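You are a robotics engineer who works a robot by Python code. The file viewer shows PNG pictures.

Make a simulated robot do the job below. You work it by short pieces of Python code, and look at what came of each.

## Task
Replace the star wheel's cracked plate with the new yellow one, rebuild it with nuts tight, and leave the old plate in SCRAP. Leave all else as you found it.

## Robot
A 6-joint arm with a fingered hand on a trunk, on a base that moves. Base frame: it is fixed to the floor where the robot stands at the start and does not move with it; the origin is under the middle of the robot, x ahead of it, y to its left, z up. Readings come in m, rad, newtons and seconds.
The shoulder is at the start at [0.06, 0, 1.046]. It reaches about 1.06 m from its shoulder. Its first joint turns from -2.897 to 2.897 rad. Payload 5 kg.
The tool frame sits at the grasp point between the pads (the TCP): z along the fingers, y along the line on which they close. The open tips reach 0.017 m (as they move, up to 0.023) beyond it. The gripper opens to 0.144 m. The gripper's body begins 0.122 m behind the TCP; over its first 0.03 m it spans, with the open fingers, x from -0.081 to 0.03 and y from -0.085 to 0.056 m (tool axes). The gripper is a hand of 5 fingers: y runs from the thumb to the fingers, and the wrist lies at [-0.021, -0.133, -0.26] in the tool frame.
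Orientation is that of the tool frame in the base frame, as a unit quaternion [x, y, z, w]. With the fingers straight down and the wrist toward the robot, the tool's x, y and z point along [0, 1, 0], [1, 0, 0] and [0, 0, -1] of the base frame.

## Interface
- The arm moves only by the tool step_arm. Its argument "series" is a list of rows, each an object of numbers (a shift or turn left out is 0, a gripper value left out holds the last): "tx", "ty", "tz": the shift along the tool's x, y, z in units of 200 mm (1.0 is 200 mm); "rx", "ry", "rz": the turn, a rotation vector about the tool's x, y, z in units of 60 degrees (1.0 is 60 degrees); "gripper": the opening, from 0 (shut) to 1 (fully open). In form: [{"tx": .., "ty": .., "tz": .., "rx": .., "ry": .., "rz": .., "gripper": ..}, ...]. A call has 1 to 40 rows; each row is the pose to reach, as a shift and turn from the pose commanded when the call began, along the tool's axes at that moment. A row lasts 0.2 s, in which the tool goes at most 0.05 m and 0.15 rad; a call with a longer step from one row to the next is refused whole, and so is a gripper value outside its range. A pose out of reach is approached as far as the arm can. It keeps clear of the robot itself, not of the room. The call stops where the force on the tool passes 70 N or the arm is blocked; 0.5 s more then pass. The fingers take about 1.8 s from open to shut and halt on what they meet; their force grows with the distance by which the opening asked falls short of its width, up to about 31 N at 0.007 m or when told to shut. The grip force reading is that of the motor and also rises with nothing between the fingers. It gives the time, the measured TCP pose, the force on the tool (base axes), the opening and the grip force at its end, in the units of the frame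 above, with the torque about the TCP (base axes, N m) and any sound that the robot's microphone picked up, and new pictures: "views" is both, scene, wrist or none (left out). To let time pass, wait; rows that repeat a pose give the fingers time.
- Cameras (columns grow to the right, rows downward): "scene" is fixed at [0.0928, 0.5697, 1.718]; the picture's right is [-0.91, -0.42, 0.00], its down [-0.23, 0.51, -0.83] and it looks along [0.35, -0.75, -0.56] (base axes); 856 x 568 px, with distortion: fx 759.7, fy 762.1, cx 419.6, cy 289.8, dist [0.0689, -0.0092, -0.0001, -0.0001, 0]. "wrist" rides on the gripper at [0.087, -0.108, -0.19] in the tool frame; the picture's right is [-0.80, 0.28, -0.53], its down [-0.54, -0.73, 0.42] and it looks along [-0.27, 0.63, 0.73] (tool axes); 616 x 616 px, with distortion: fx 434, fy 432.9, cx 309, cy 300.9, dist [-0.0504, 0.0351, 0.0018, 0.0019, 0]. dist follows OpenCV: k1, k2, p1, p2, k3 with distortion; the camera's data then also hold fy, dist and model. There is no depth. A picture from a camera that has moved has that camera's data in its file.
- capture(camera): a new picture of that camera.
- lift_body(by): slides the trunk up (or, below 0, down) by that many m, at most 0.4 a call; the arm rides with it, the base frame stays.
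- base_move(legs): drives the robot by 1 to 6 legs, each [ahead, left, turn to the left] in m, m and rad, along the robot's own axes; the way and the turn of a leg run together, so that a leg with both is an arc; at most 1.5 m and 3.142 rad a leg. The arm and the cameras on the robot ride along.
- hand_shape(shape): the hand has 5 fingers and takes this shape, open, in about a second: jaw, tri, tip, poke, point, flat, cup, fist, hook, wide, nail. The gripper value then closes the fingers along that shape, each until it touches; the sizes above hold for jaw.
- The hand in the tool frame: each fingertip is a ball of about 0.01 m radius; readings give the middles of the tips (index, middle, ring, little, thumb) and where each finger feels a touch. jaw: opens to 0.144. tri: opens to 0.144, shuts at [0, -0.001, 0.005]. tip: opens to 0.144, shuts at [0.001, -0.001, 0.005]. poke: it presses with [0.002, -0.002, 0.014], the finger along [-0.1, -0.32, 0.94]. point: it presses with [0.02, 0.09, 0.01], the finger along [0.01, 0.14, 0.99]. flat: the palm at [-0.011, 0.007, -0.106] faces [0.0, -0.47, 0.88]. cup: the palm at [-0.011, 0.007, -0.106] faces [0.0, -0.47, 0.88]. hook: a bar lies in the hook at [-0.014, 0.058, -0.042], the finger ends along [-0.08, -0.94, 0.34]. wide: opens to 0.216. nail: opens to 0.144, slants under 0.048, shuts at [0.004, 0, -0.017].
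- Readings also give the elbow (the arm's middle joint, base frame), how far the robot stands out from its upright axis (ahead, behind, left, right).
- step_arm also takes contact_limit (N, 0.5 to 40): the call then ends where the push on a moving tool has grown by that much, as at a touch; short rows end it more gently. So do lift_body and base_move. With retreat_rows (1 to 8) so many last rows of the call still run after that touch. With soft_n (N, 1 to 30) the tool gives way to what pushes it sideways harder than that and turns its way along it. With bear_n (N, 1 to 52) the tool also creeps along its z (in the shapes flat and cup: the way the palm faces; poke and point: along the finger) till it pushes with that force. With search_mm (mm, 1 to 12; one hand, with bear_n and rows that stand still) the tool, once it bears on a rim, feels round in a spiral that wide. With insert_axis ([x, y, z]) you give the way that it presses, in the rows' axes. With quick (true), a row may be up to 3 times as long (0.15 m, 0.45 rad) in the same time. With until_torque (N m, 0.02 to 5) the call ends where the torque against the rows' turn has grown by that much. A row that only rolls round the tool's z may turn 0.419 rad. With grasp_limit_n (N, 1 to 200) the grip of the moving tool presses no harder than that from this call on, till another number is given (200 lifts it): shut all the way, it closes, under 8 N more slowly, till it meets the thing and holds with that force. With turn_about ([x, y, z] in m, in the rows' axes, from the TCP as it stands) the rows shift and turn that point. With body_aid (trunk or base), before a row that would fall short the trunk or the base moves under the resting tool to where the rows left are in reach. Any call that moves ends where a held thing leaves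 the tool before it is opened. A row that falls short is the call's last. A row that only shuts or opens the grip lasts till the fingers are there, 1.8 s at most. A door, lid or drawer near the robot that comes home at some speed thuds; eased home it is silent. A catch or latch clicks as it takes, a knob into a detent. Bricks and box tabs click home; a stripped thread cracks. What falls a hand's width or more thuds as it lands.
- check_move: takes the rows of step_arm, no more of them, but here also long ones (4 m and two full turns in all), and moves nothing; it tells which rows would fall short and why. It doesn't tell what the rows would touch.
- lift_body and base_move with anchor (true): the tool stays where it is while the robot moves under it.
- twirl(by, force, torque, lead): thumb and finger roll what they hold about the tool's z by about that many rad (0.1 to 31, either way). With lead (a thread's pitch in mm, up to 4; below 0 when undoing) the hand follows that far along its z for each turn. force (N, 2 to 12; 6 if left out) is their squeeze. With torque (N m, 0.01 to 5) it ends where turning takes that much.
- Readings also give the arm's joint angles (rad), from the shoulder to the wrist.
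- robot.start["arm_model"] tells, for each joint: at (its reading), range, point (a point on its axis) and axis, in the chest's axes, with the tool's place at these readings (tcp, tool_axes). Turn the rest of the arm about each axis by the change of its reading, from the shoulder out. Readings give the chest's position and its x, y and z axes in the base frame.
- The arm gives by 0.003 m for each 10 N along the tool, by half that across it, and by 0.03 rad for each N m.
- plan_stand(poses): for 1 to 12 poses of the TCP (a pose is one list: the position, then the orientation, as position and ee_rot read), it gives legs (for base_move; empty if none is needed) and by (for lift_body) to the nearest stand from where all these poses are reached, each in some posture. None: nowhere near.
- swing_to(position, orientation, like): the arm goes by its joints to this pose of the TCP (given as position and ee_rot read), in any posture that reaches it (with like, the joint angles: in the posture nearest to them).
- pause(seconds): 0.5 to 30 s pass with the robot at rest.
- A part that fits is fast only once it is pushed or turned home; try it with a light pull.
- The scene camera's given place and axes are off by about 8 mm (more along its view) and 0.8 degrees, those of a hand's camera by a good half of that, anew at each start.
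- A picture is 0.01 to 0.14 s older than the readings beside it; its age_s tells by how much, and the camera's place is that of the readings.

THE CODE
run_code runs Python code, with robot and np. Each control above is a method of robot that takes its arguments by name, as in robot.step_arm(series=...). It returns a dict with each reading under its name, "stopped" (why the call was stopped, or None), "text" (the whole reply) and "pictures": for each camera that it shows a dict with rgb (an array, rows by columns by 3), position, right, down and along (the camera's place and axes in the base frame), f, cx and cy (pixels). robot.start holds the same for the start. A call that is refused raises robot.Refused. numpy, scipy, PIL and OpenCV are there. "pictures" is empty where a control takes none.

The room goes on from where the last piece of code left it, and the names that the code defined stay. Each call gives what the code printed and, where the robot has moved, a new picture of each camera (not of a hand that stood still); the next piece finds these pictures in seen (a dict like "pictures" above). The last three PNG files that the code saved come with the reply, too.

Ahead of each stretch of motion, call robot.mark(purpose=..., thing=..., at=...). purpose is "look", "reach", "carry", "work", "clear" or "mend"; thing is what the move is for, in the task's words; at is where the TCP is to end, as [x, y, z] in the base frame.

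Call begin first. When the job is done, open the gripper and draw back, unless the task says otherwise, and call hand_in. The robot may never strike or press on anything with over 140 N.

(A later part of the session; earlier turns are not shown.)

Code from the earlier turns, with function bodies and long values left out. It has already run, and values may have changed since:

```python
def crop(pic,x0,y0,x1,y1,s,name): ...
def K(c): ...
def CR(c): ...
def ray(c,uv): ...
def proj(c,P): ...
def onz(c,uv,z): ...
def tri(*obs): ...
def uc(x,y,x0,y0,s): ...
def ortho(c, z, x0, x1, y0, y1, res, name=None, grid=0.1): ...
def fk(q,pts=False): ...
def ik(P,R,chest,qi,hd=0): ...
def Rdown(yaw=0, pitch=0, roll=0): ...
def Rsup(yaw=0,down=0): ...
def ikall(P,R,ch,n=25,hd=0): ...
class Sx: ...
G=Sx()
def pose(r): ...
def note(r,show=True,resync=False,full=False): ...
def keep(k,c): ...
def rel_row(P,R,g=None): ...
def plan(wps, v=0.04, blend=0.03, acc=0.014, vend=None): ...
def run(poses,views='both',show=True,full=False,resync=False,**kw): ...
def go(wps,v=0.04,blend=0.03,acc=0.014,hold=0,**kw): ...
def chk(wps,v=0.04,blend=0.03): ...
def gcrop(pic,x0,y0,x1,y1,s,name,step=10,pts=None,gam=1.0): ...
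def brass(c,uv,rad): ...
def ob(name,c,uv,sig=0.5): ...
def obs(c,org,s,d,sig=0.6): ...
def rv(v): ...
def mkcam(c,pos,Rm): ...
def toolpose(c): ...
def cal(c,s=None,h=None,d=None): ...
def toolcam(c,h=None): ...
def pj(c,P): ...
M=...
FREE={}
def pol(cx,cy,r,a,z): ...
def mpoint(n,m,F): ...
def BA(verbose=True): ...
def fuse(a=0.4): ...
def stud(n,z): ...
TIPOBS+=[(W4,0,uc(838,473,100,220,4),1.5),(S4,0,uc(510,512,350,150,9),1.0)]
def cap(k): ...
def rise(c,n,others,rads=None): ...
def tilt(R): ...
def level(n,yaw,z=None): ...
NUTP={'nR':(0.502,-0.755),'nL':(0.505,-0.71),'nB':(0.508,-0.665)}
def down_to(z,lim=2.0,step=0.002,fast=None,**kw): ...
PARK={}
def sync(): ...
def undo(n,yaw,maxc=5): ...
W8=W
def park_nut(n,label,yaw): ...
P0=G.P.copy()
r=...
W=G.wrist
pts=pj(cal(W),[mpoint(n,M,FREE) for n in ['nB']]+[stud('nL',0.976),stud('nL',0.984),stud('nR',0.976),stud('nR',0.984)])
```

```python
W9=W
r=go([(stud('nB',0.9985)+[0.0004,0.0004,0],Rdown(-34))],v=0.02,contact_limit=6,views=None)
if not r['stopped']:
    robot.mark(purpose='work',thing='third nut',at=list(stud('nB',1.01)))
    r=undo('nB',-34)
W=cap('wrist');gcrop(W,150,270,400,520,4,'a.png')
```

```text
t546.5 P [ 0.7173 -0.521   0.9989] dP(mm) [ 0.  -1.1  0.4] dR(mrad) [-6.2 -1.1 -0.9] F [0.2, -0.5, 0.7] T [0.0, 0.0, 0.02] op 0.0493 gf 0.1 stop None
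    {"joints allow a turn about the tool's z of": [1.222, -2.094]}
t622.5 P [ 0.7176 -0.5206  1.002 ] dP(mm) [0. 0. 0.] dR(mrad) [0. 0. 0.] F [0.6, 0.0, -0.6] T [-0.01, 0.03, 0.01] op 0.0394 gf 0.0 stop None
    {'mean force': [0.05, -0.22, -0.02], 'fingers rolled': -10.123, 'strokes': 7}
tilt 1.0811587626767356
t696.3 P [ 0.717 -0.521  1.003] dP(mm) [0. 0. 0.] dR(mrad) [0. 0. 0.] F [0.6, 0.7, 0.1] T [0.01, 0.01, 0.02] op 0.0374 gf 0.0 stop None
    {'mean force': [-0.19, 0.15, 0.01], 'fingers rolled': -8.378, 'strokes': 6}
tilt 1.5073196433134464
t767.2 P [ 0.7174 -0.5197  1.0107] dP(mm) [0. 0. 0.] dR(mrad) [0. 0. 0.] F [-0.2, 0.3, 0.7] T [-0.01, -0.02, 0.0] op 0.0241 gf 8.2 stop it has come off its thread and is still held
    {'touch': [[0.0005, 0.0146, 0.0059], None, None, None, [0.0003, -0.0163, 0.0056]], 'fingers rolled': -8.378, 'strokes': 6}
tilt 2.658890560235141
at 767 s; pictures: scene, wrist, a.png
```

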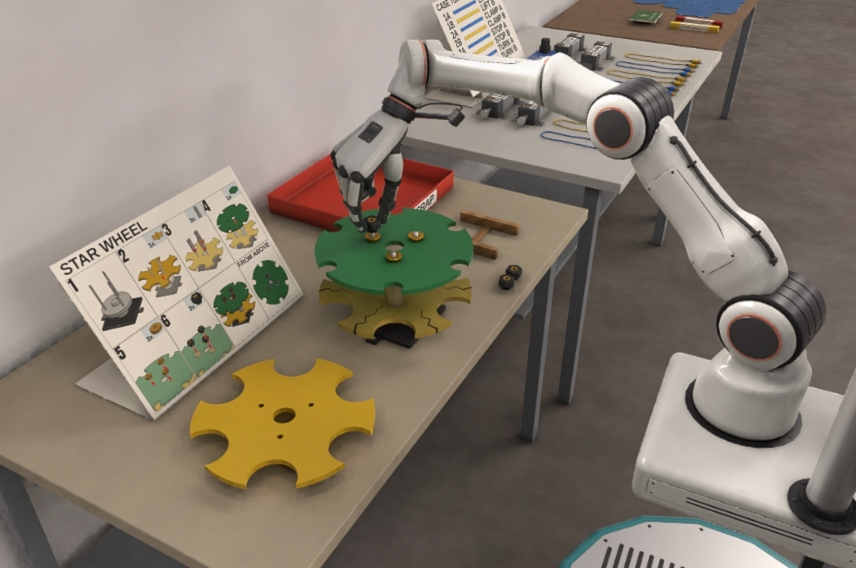

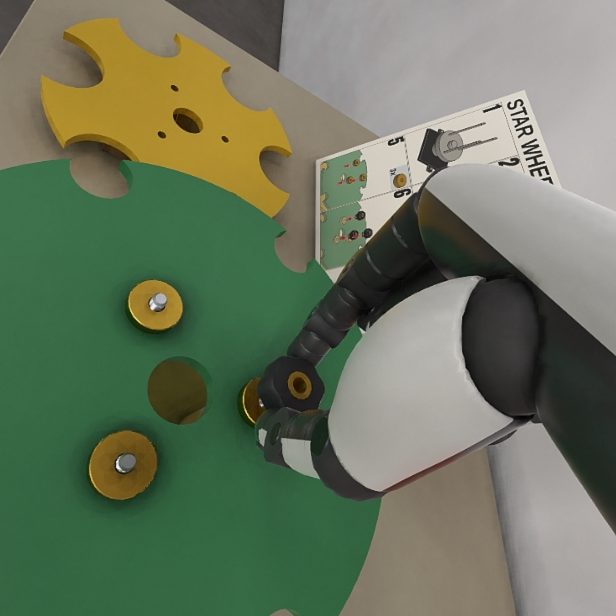

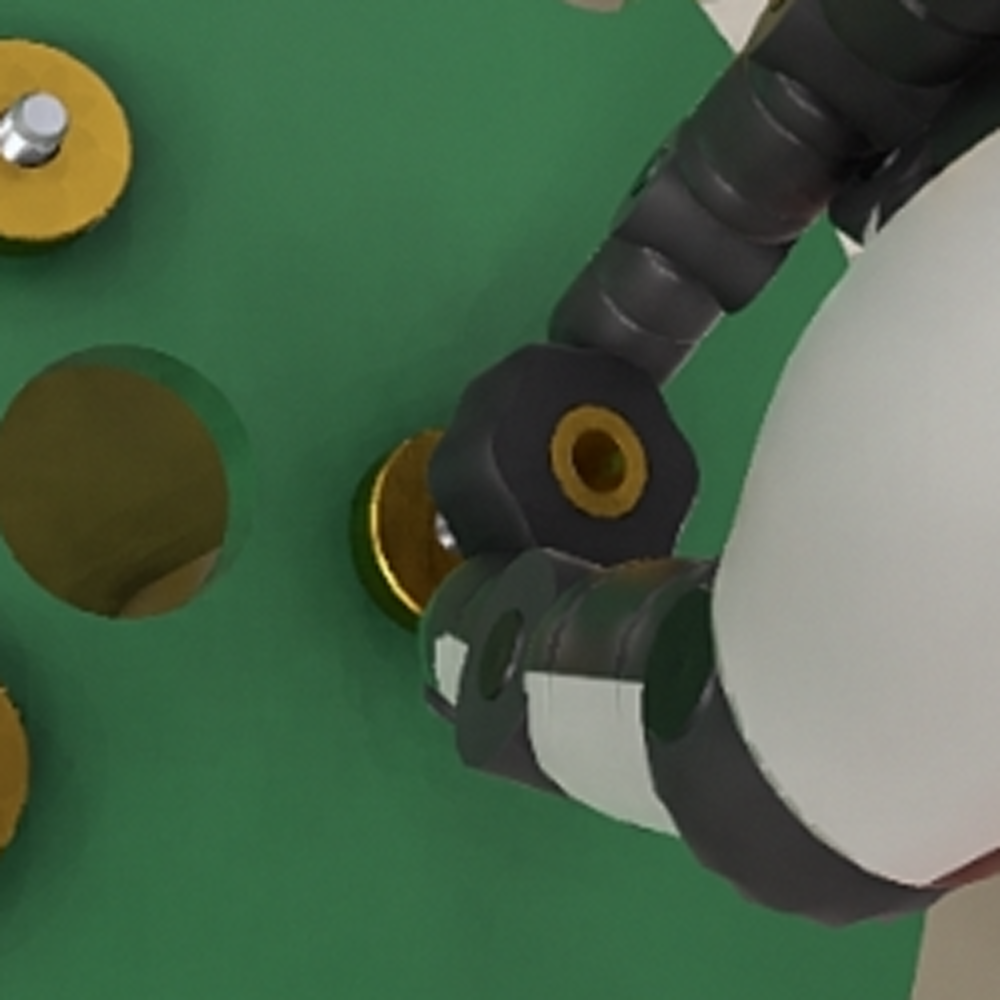

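```python
W10=W
NUTP['nB']=(0.506,-0.667)
r=park_nut('nB','third nut',-8);print(r['joint angles'])
gcrop(G.wrist,150,270,400,520,4,'a.png');gcrop(G.scene,440,190,560,310,8,'b.png')
```

```text
t771.9 P [ 0.5059 -0.667   0.8362] dP(mm) [-0.1  0.   0.2] dR(mrad) [ 3.   2.6 -2. ] F [-0.2, -0.4, -0.6] T [-0.02, 0.03, 0.01] op 0.0228 gf 5.8 stop None
    {'touch': [[0.0007, 0.0154, 0.0064], None, None, None, [-0.0004, -0.0164, 0.0054]], "joints allow a turn about the tool's z of": [0.175, -1.745]}
t774.2 P [ 0.5059 -0.6659  0.8214] dP(mm) [0. 0. 0.] dR(mrad) [0. 0. 0.] F [-0.3, 0.0, 0.4] T [0.01, -0.01, 0.01] op 0.0228 gf 6.0 stop stopped in row 9: the force on the tool changed by as much as was asked; the commanded pose now lies on the row's line, as far along as the tool got
    {'touch': [[0.0021, 0.0156, 0.0055], None, None, None, [-0.0001, -0.0164, 0.0045]], "joints allow a turn about the tool's z of": [0.175, -1.745], 'stopped in row 9': "the force on the tool changed by as much as was asked; the commanded pose now lies on the row's line, as far along as the tool got"}
[0.541, 0.248, 0.0, 2.218, 1.215, 0.29, -1.682]
at 774 s; pictures: scene, wrist, a.png, b.png
```

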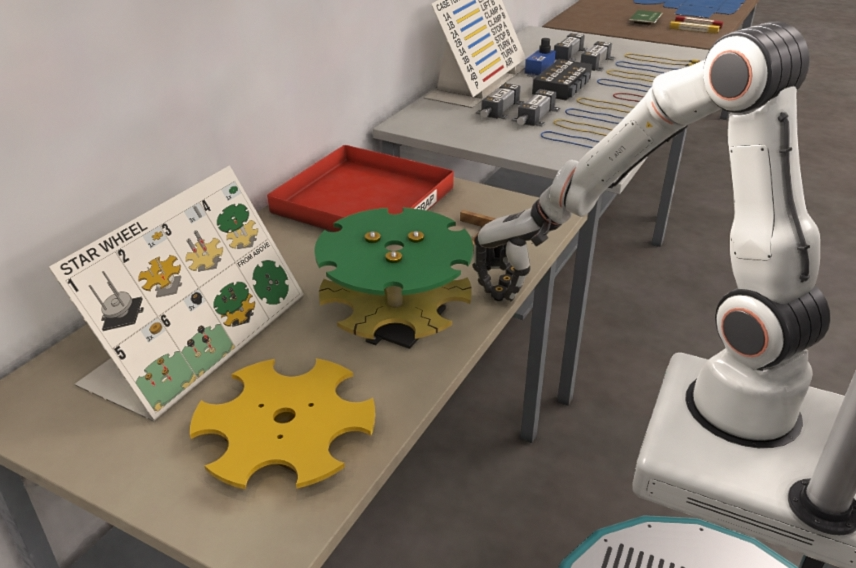

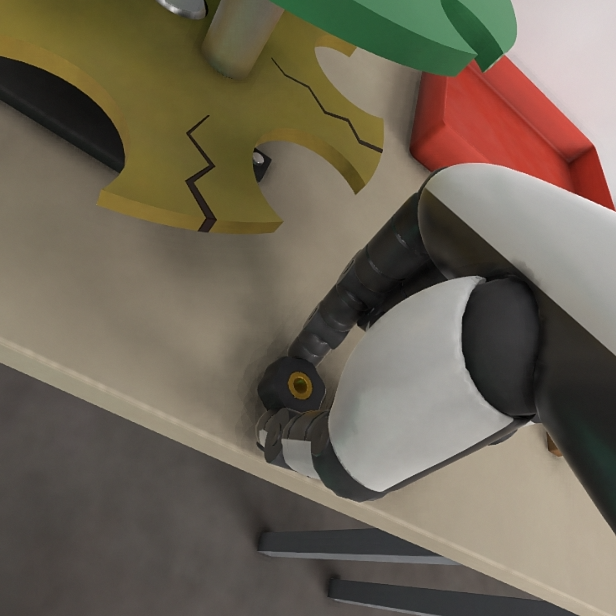

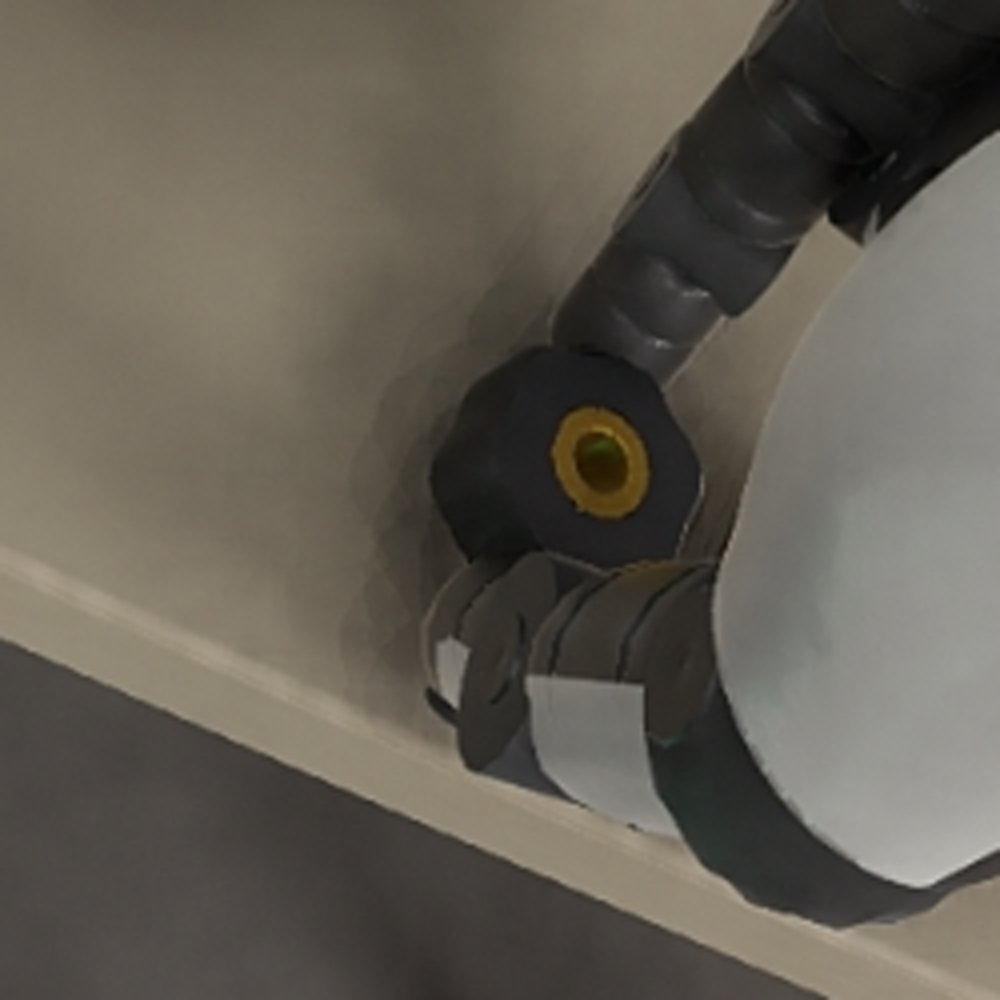

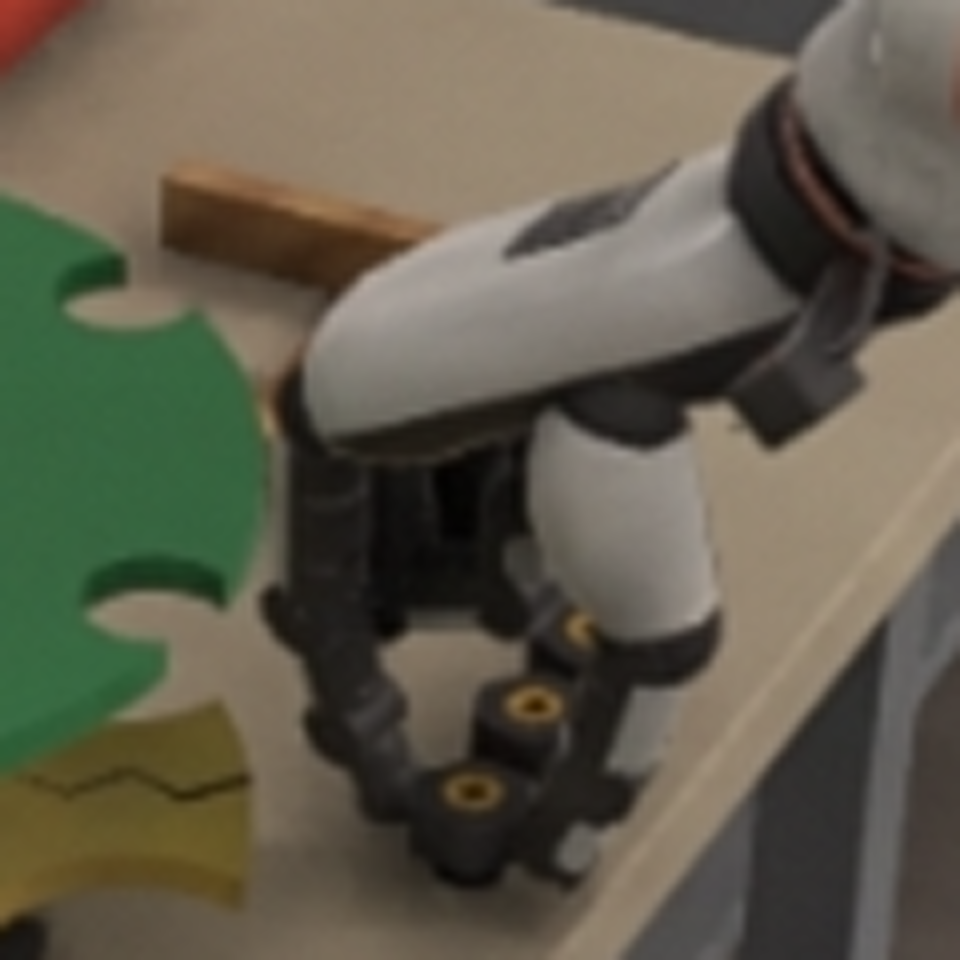

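```python
PARK['nB']=G.P.copy()
robot.mark(purpose='clear',thing='third nut',at=list(G.P+[0,0,0.03]))
r=run([(G.P,G.R,0.33)],views=None)
robot.mark(purpose='reach',thing='first washer',at=list(stud('nR',0.98)))
P0=G.P.copy()
r=go([(P0+[0,0,0.03],G.R),((P0[0],P0[1],1.04),),(stud('nR',1.04),Rdown(-10))],v=0.045,blend=0.04,views=None);fuse(.7)
r=note(robot.hand_shape(shape='nail'));G.g=1.0;print(r['fingertips'])
r=go([(stud('nR',1.005),Rdown(-10),0.29)],v=0.012,acc=0.006);sync();print(r['fingertips'])
W=G.wrist
pts=pj(cal(W),[stud(n,z) for n in ['nB','nL','nR'] for z in (0.976,0.984)])
gcrop(W,100,240,400,540,4,'a.png',pts=pts);gcrop(G.scene,370,160,470,260,10,'b.png')
```

```text
t775.9 P [ 0.506  -0.666   0.8213] dP(mm) [ 0.1 -0.1 -0.1] dR(mrad) [0. 0. 0.] F [0.7, -0.6, -0.4] T [0.03, 0.02, -0.03] op 0.0474 gf 0.1 stop None
    {'mean force': [0.04, 0.09, 0.05], "joints allow a turn about the tool's z of": [0.175, -1.745]}
t779.6 P [ 0.6397 -0.5585  1.0412] dP(mm) [-2.8 -1.8  1.2] dR(mrad) [-1.5 -1.3 -2.4] F [0.0, -0.2, 1.0] T [-0.01, 0.01, 0.0] op 0.0474 gf 0.1 stop None
    {"joints allow a turn about the tool's z of": [2.094, -1.92]}
t780.5 P [ 0.6397 -0.5585  1.041 ] dP(mm) [-0.8 -0.5  0.2] dR(mrad) [-0.5 -0.4 -0.7] F [-0.2, -0.2, -0.4] T [-0.01, 0.02, 0.01] op 0.1417 gf 0.0 stop None
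[[0.0005, 0.0796, 0.0042], [-0.0119, -0.0061, -0.0672], [-0.0353, -0.0107, -0.0777], [-0.0513, -0.0123, -0.0883], [-0.0001, -0.0808, 0.0031]]
t782.0 P [ 0.6444 -0.5564  1.0053] dP(mm) [1.9 0.3 0.3] dR(mrad) [-1.5 -1.3 -2.4] F [-0.7, 0.0, -0.5] T [0.02, -0.01, 0.02] op 0.0698 gf 0.1 stop None
    {"joints allow a turn about the tool's z of": [2.269, -1.92]}
[[0.0011, 0.0384, -0.0042], [-0.013, -0.0051, -0.0663], [-0.0353, -0.0107, -0.0777], [-0.0506, -0.0111, -0.0878], [-0.0003, -0.0484, 0.0043]]
at 782 s; pictures: scene, wrist, a.png, b.png
```

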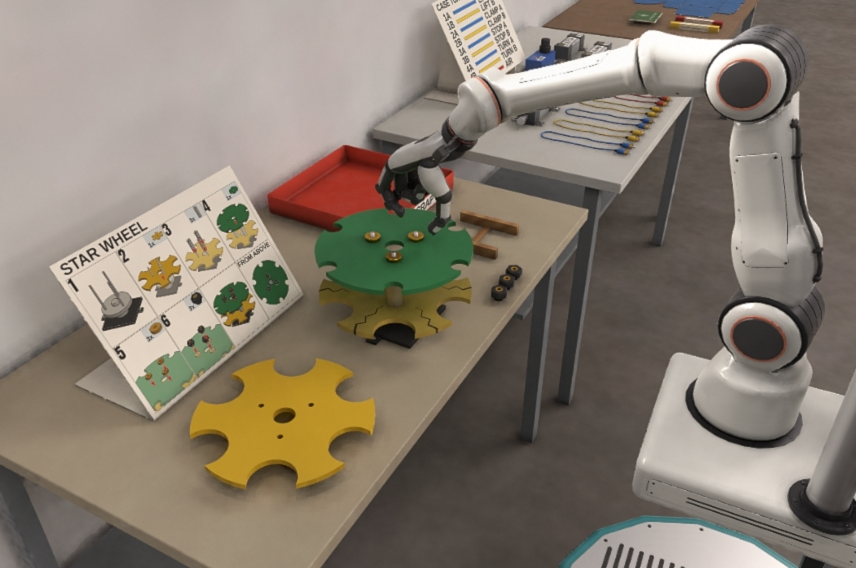

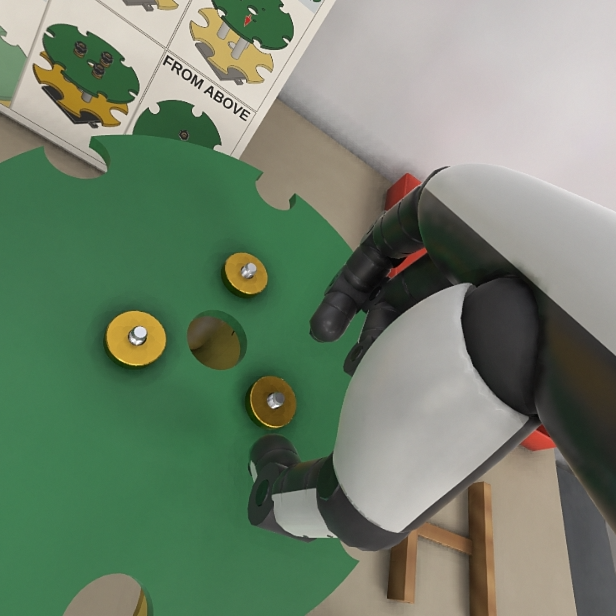

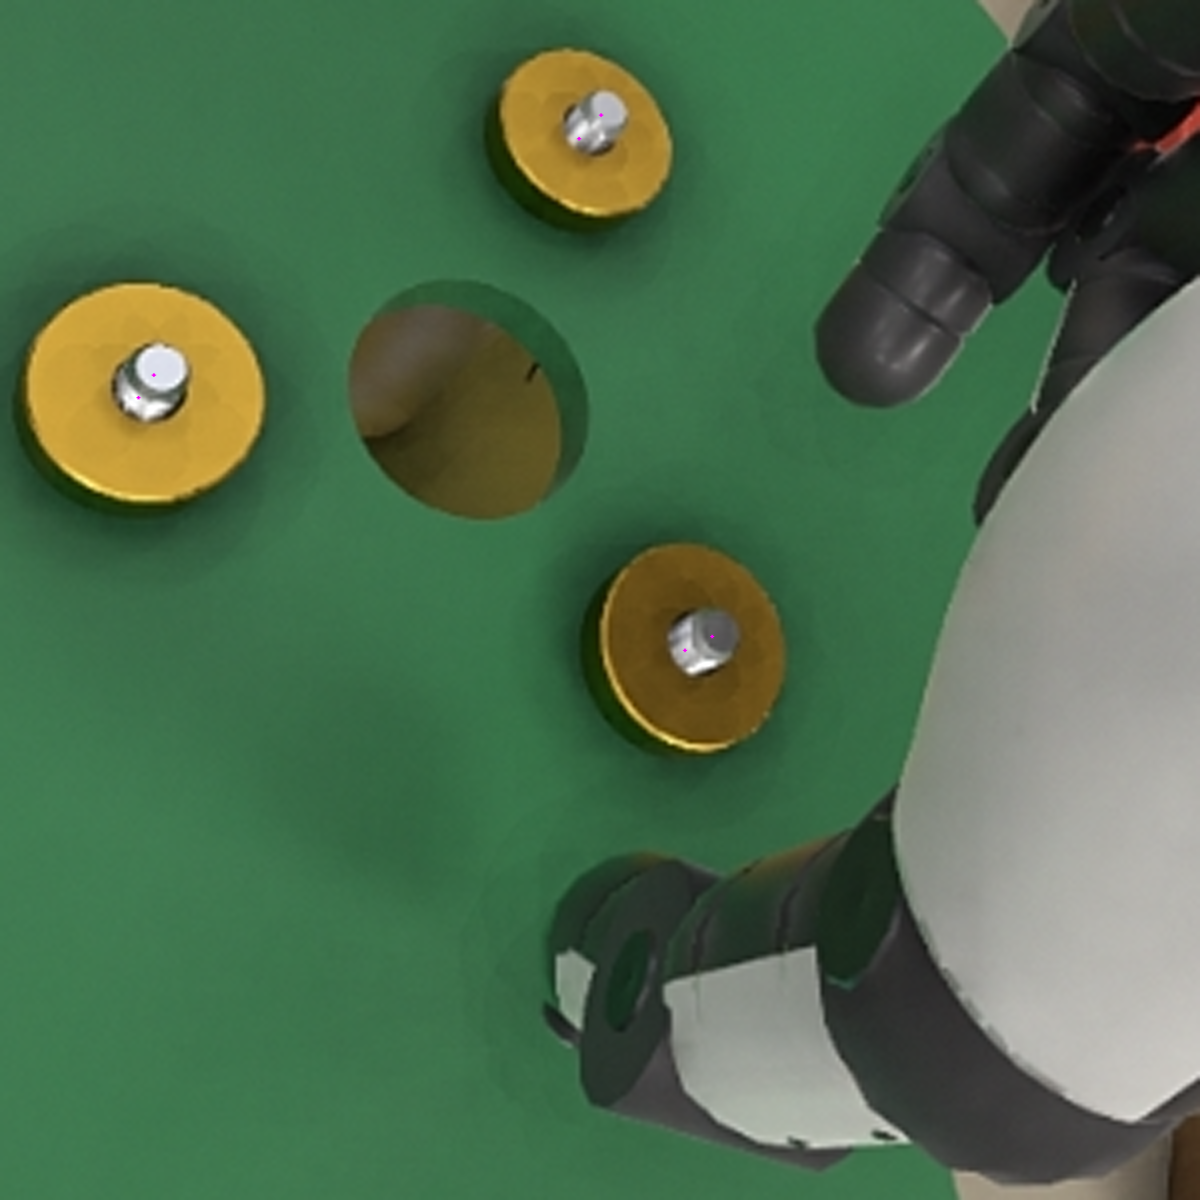

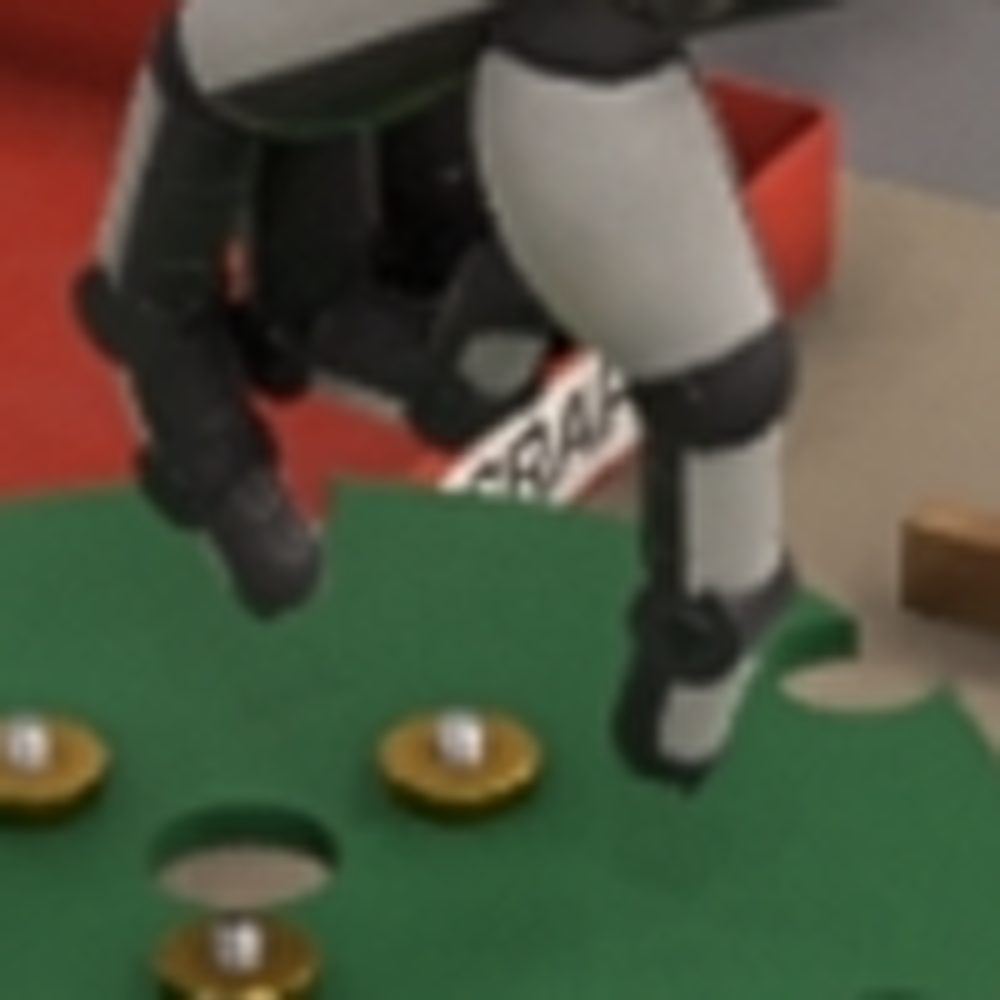

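```python
W11=W
r=robot.capture(camera='wrist');print(r.keys());print(r.get('text'))
def cap(k):
    r=robot.capture(camera=k)
    if 'position' in r and 'fingertips' in r: G.r=r
    return keep(k,r['pictures'][k])
W=cap('wrist');S=cap('scene')
gcrop(W,100,240,400,540,4,'a.png');gcrop(G.scene,370,160,470,260,10,'b.png')
```

```text
dict_keys(['stopped', 'text', 'taken', 'pictures'])
taken
at 783 s; pictures: a.png, b.png
```

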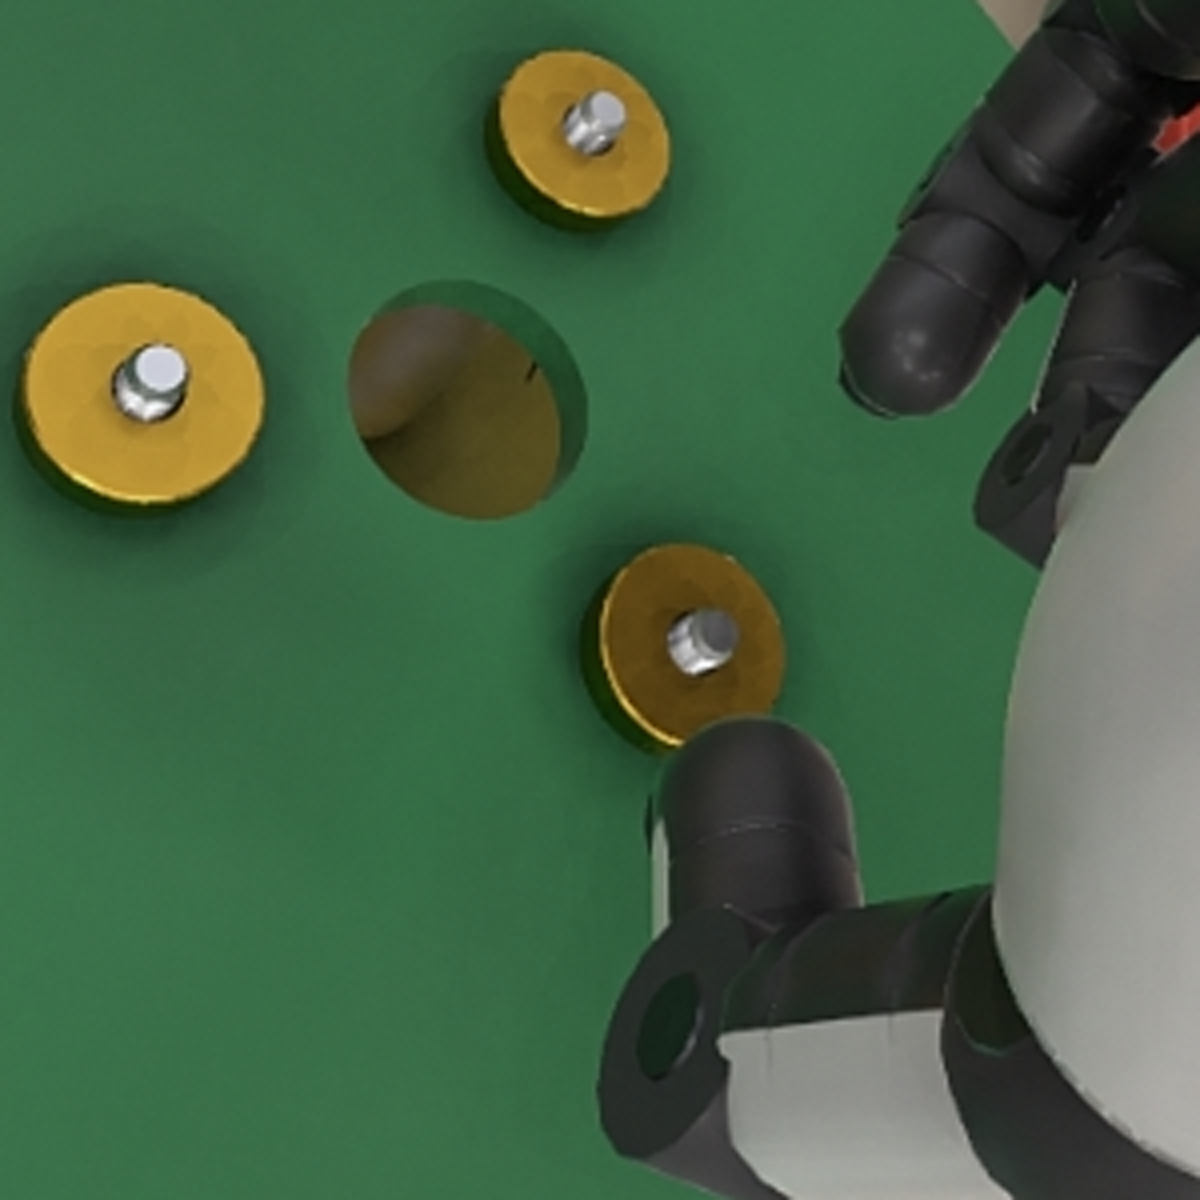

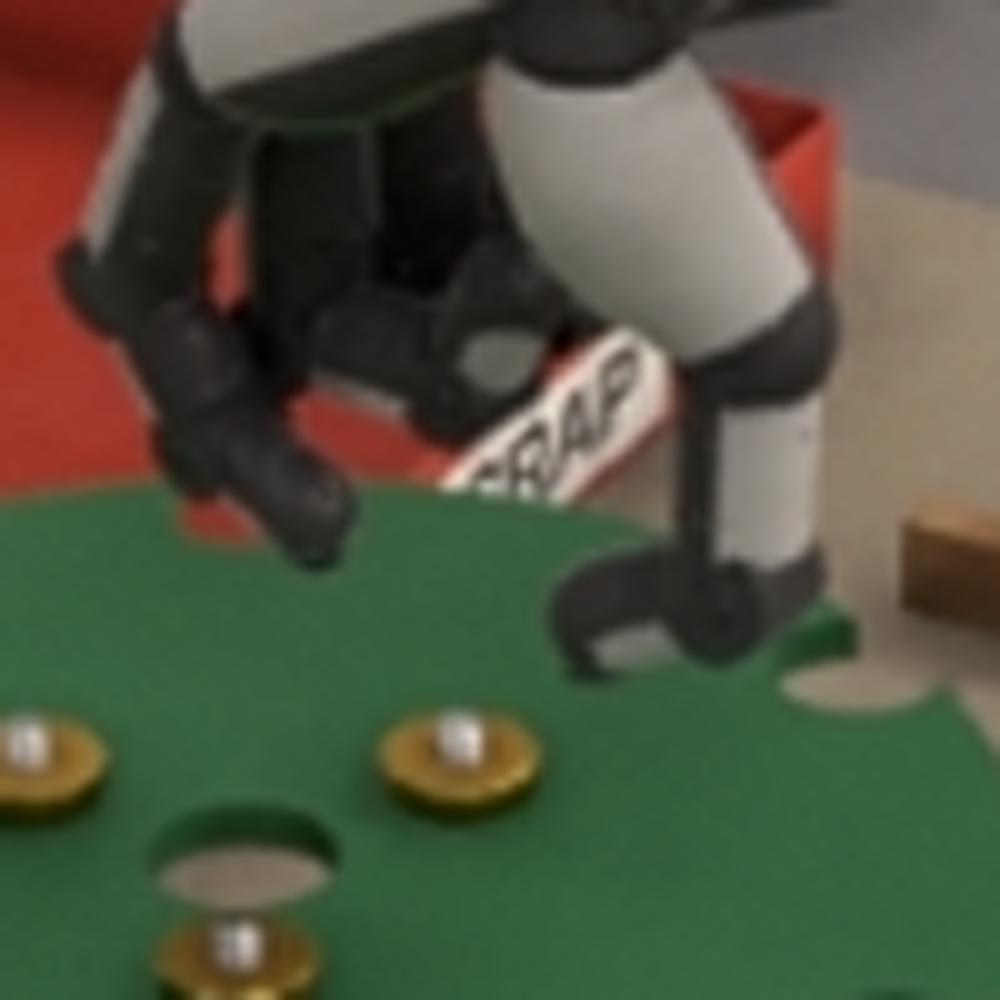

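```python
r=go([(stud('nR',0.978),Rdown(-10))],v=0.012,acc=0.008,contact_limit=3);sync();print(r['fingertips'])
W=G.wrist
gcrop(W,180,260,400,520,5,'a.png',pts=pj(toolcam(W),W['tips'][[0,4]]));gcrop(G.scene,370,180,470,260,10,'b.png')
```

```text
t784.1 P [ 0.6415 -0.5568  0.9775] dP(mm) [-1.  -0.1 -0.5] dR(mrad) [-2.6  3.1  8.8] F [0.5, -0.7, 0.4] T [-0.03, 0.02, -0.01] op 0.0394 gf 0.1 stop None
    {"joints allow a turn about the tool's z of": [0.0, 0.0]}
[[0.0027, 0.0305, -0.0159], [-0.013, -0.0047, -0.0674], [-0.0345, -0.0097, -0.0798], [-0.0523, -0.012, -0.0868], [0.0037, -0.0322, -0.0182]]
at 784 s; pictures: scene, wrist, a.png, b.png
```

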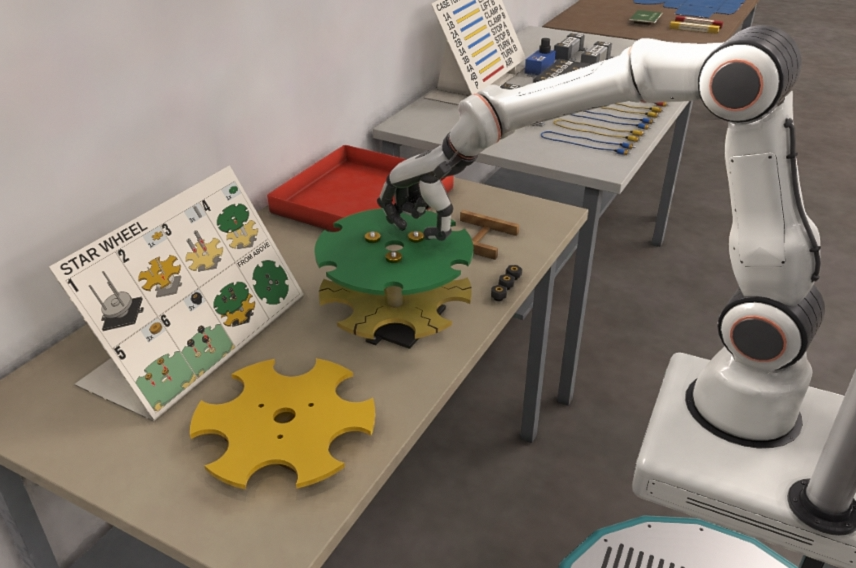

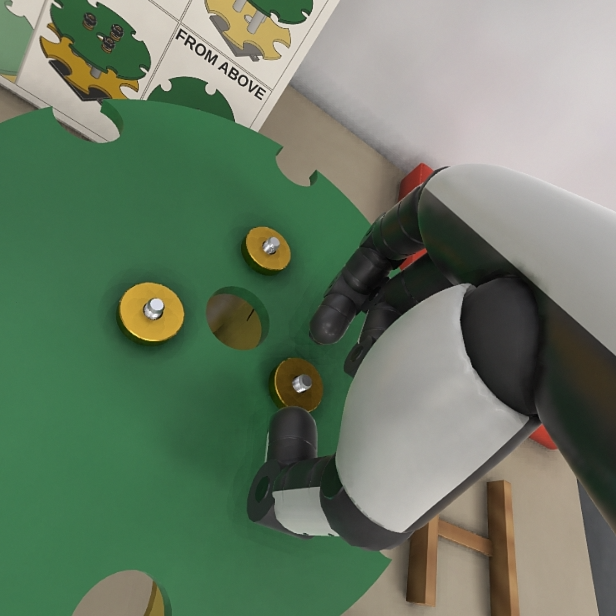

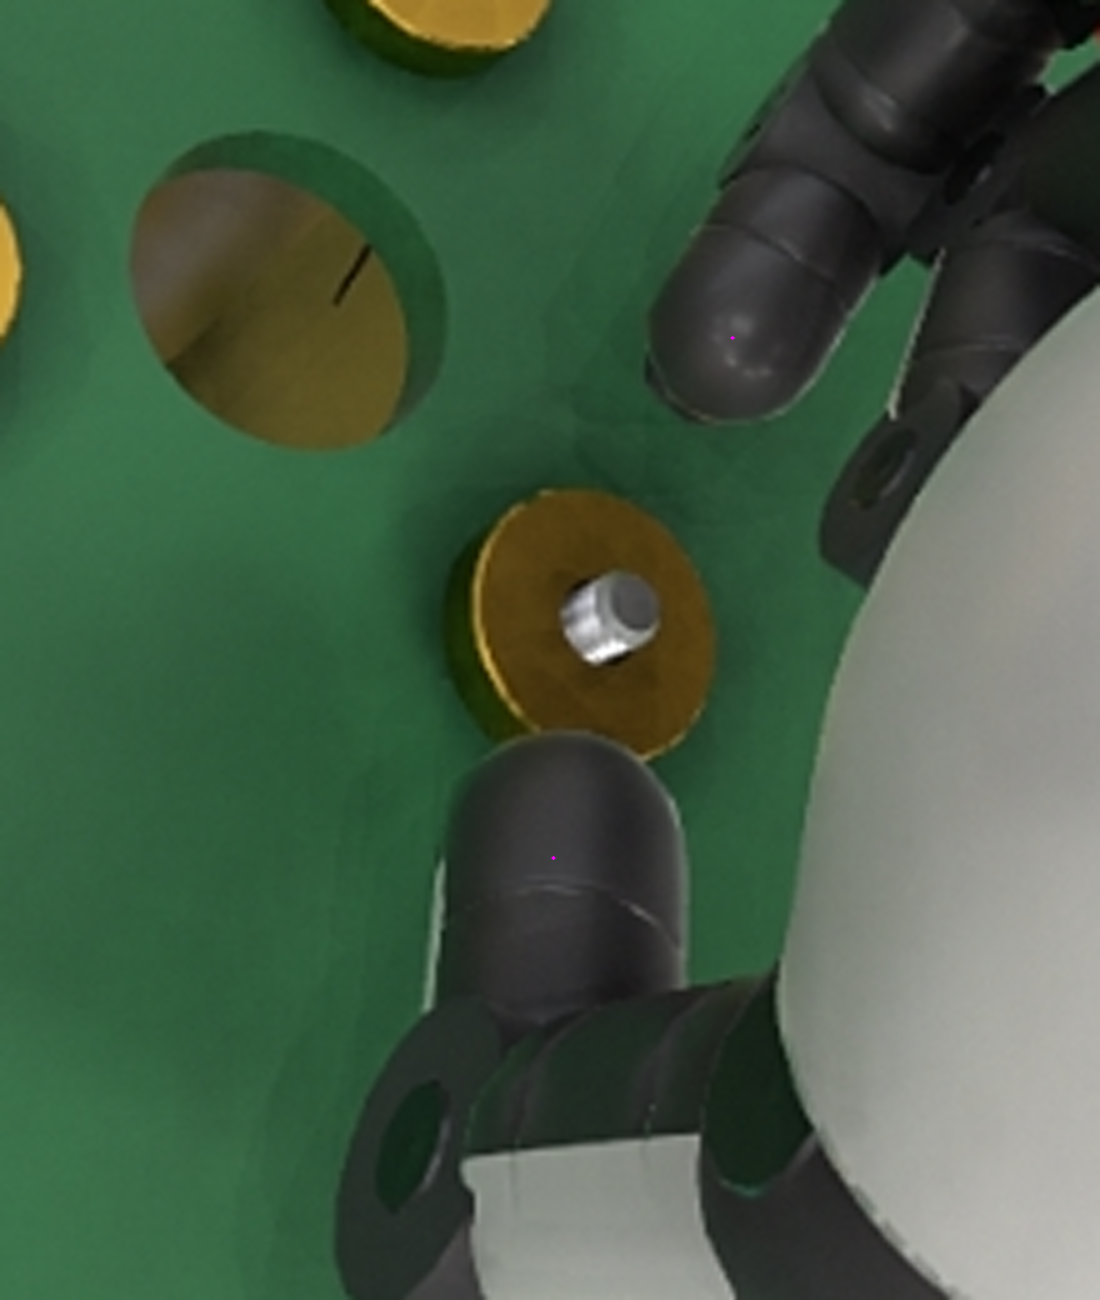

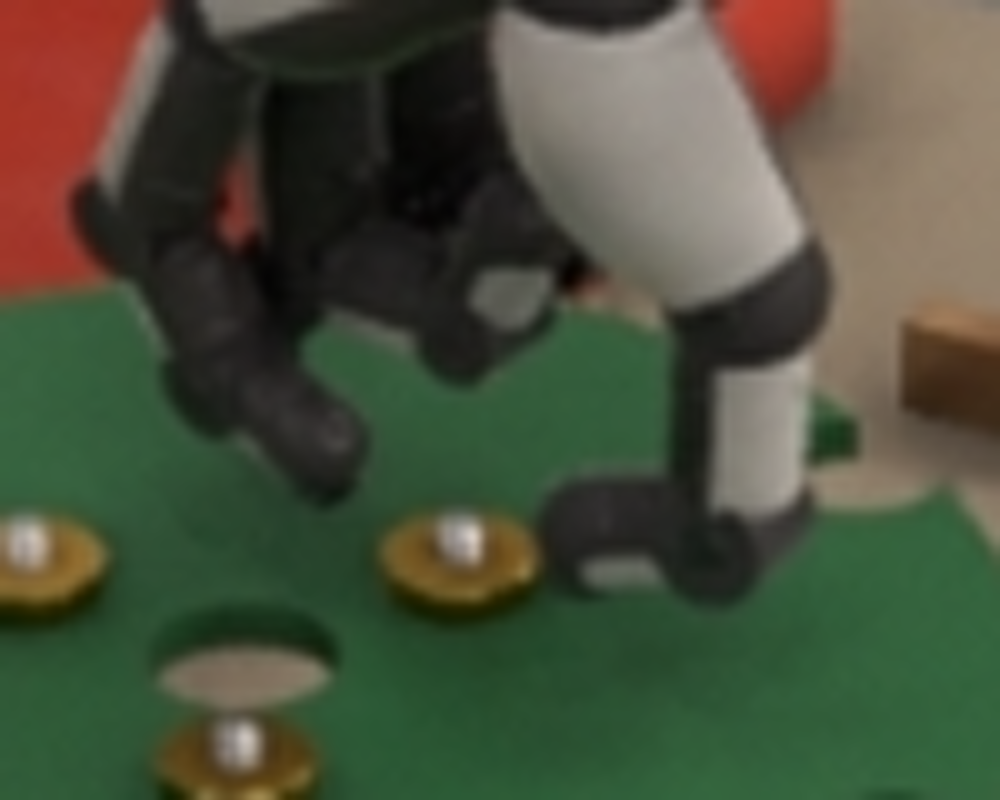

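```python
TIPOBS+=[(W,0,uc(742,333,180,260,5),1.0),(W,4,uc(565,850,180,260,5),1.5)]
NOFF=np.array([0.0035,-0.0006,0])
R=Rdown(-10);P=stud('nR',0.969)-R@NOFF
r=run([((G.P+P)/2,R),(P,R)]+[(P-[0,0,0.0015*i],R) for i in range(1,8)],contact_limit=3,views=None);print(r['fingertips'])
if r['stopped']:
    r=run([(G.P,G.R,0.0)],grasp_limit_n=5,bear_n=3,full=True,resync=True)
W=G.wrist
gcrop(W,180,260,400,520,5,'a.png',pts=pj(toolcam(W),W['tips'][[0,4]]));gcrop(G.scene,370,180,470,260,10,'b.png')
```

```text
t786.2 P [ 0.6435 -0.5604  0.9648] dP(mm) [0. 0. 0.] dR(mrad) [0. 0. 0.] F [0.2, 0.1, 1.5] T [0.01, -0.02, -0.02] op 0.0395 gf 0.1 stop stopped in row 8: the force on the tool changed by as much as was asked; the commanded pose now lies on the row's line, as far along as the tool got
    {'touch': [[0.008, 0.0256, -0.005], None, None, None, None], "joints allow a turn about the tool's z of": [0.0, 0.0], 'stopped in row 8': "the force on the tool changed by as much as was asked; the commanded pose now lies on the row's line, as far along as the tool got"}
[[0.0027, 0.0305, -0.0159], [-0.013, -0.0047, -0.0674], [-0.0345, -0.0097, -0.0798], [-0.0523, -0.012, -0.0868], [0.0037, -0.0322, -0.0182]]
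clock: 788.1
position: [0.6429, -0.5604, 0.9637]
ee_rot: [0.768, 0.641, 0.003, 0.0]
ft_force: [1.2, -0.8, 3.1]
wrist_torque: [0.02, 0.06, 0.0]
opening: 0.0233
grip_force: 5.0
shape: nail
fingertips: [[0.0034, 0.0202, -0.0159], [-0.0126, -0.0055, -0.0778], [-0.0351, -0.0099, -0.0894], [-0.0523, -0.0081, -0.0971], [0.0028, -0.0239, -0.0192]]
touch: [[0.0063, 0.012, -0.0129], -, -, -, [0.0009, -0.0161, -0.0142]]
joint angles: [0.204, 0.222, 0.0, 1.838, -0.075, 0.497, -0.197]
elbow: [0.1317, -0.4806, 1.3848]
joints allow a turn about the tool's z of: [0.0, 0.0]
trunk travel left (down, up): [-0.455, 0.135]
robot x, y, heading: [-0.0391, -0.4558, -0.006]
stands out: [0.766, 0.319, 0.319, 0.319]
chest position: [-0.0393, -0.4556, 1.0458]
chest axes: [[1.0, -0.0048, -0.001], [0.0048, 1.0, 0.0], [0.001, 0.0, 1.0]]
at 788 s; pictures: scene, wrist, a.png, b.png
```

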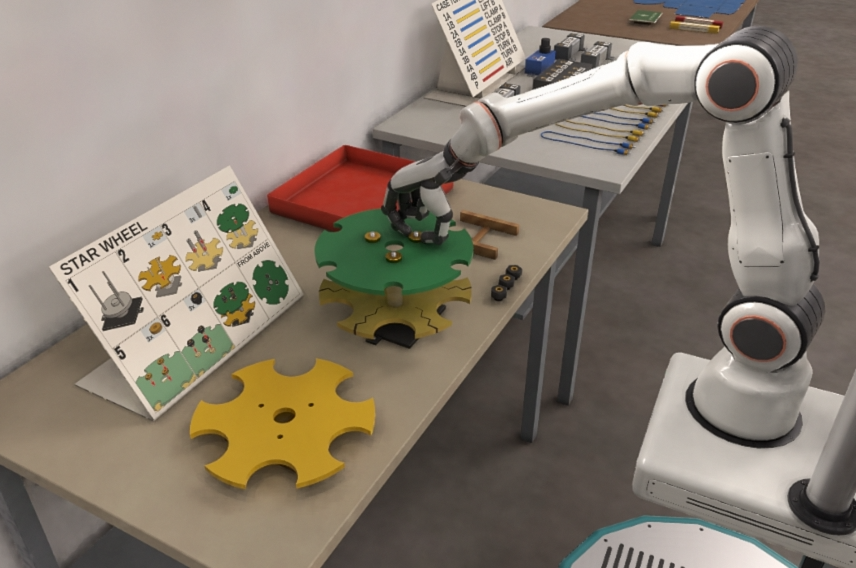

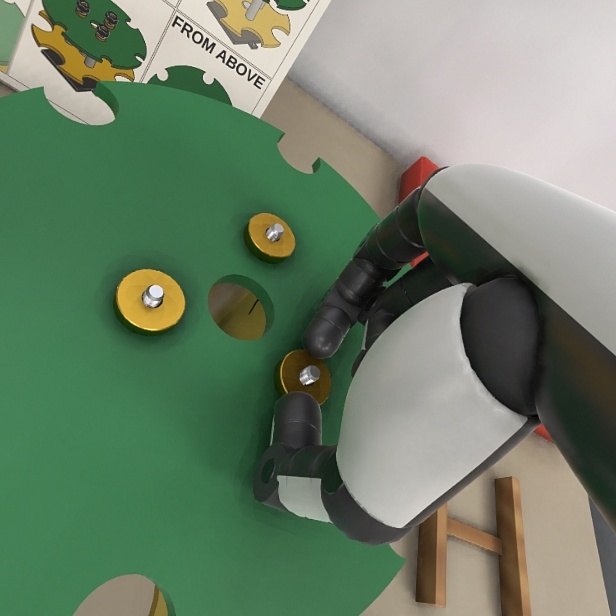

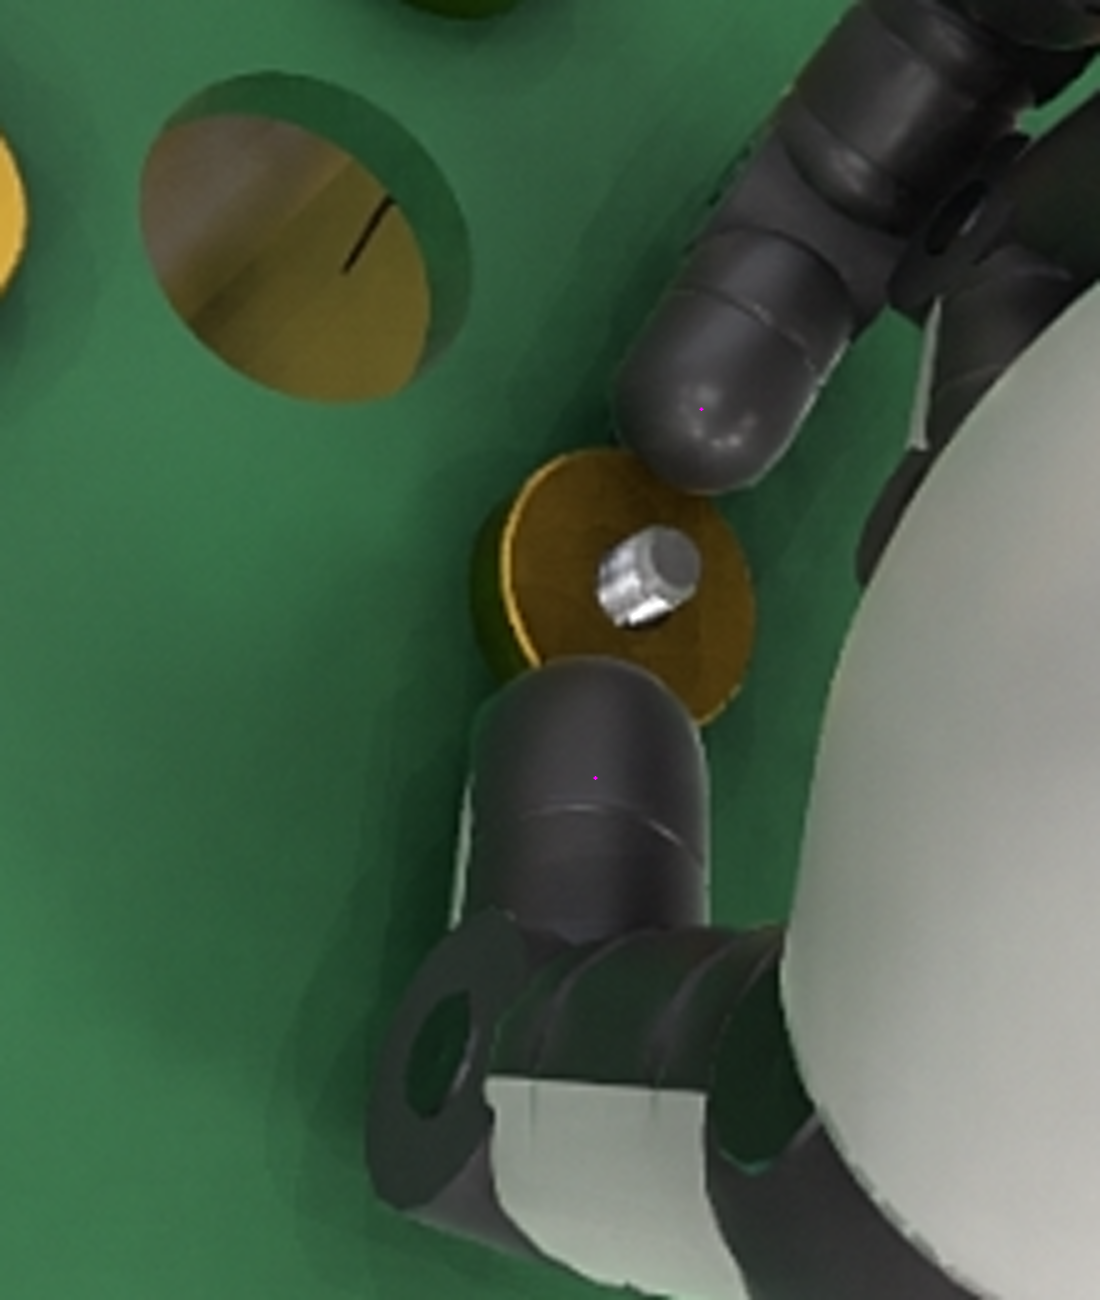

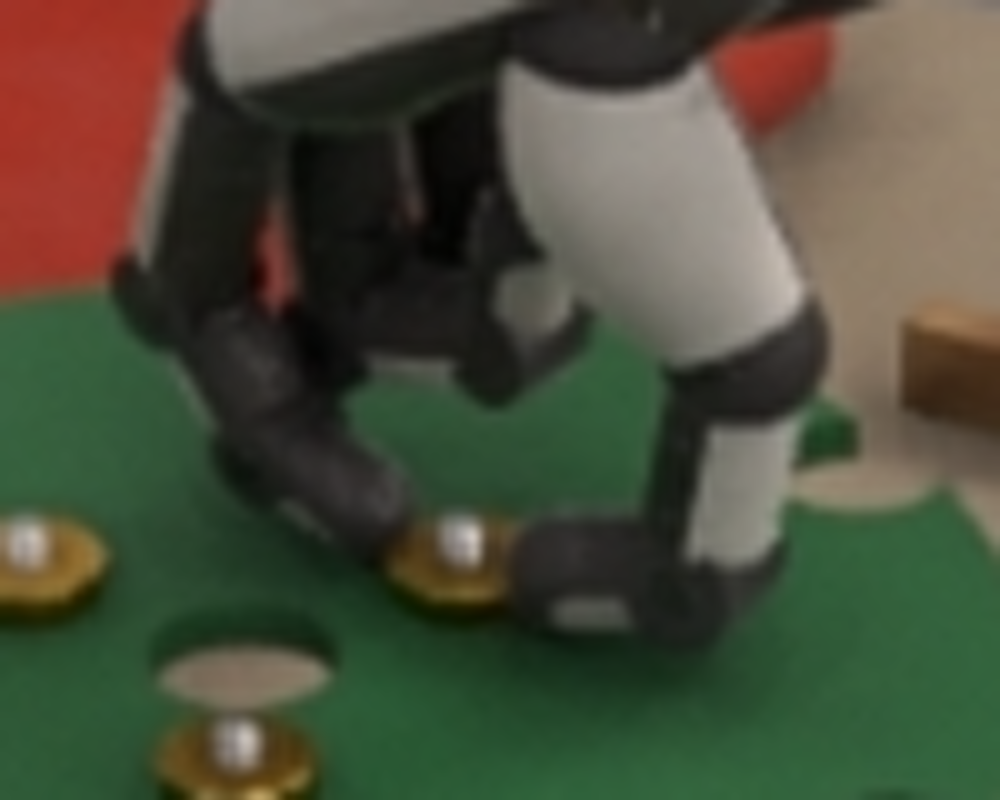

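```python
sync()
WASHP={'nR':(0.503,-0.885),'nL':(0.505,-0.843),'nB':(0.507,-0.801)}
robot.mark(purpose='carry',thing='first washer',at=[*WASHP['nR'],0.795])
P0=G.P.copy()
r=run([(P0+[0,0,z],G.R) for z in (0.003,0.007,0.012,0.018,0.026,0.034)]);print(r['fingertips'])
W=G.wrist
gcrop(W,180,260,400,520,5,'a.png');gcrop(G.scene,370,170,470,250,10,'b.png')
```

```text
t789.7 P [ 0.6423 -0.5584  0.9978] dP(mm) [-0.6  2.3  0.1] dR(mrad) [ 0.5 -2.6  1.3] F [-0.5, 0.2, 0.0] T [0.01, 0.02, 0.01] op 0.0207 gf 2.9 stop None
    {'touch': [[-0.0014, 0.013, -0.0067], None, None, None, [-0.0015, -0.0156, -0.0066]], "joints allow a turn about the tool's z of": [0.0, 0.0]}
[[0.0046, 0.0195, -0.0163], [-0.0125, -0.0056, -0.0772], [-0.0353, -0.0086, -0.0864], [-0.0521, -0.0102, -0.0951], [0.0033, -0.0235, -0.0175]]
at 790 s; pictures: scene, wrist, a.png, b.png
```

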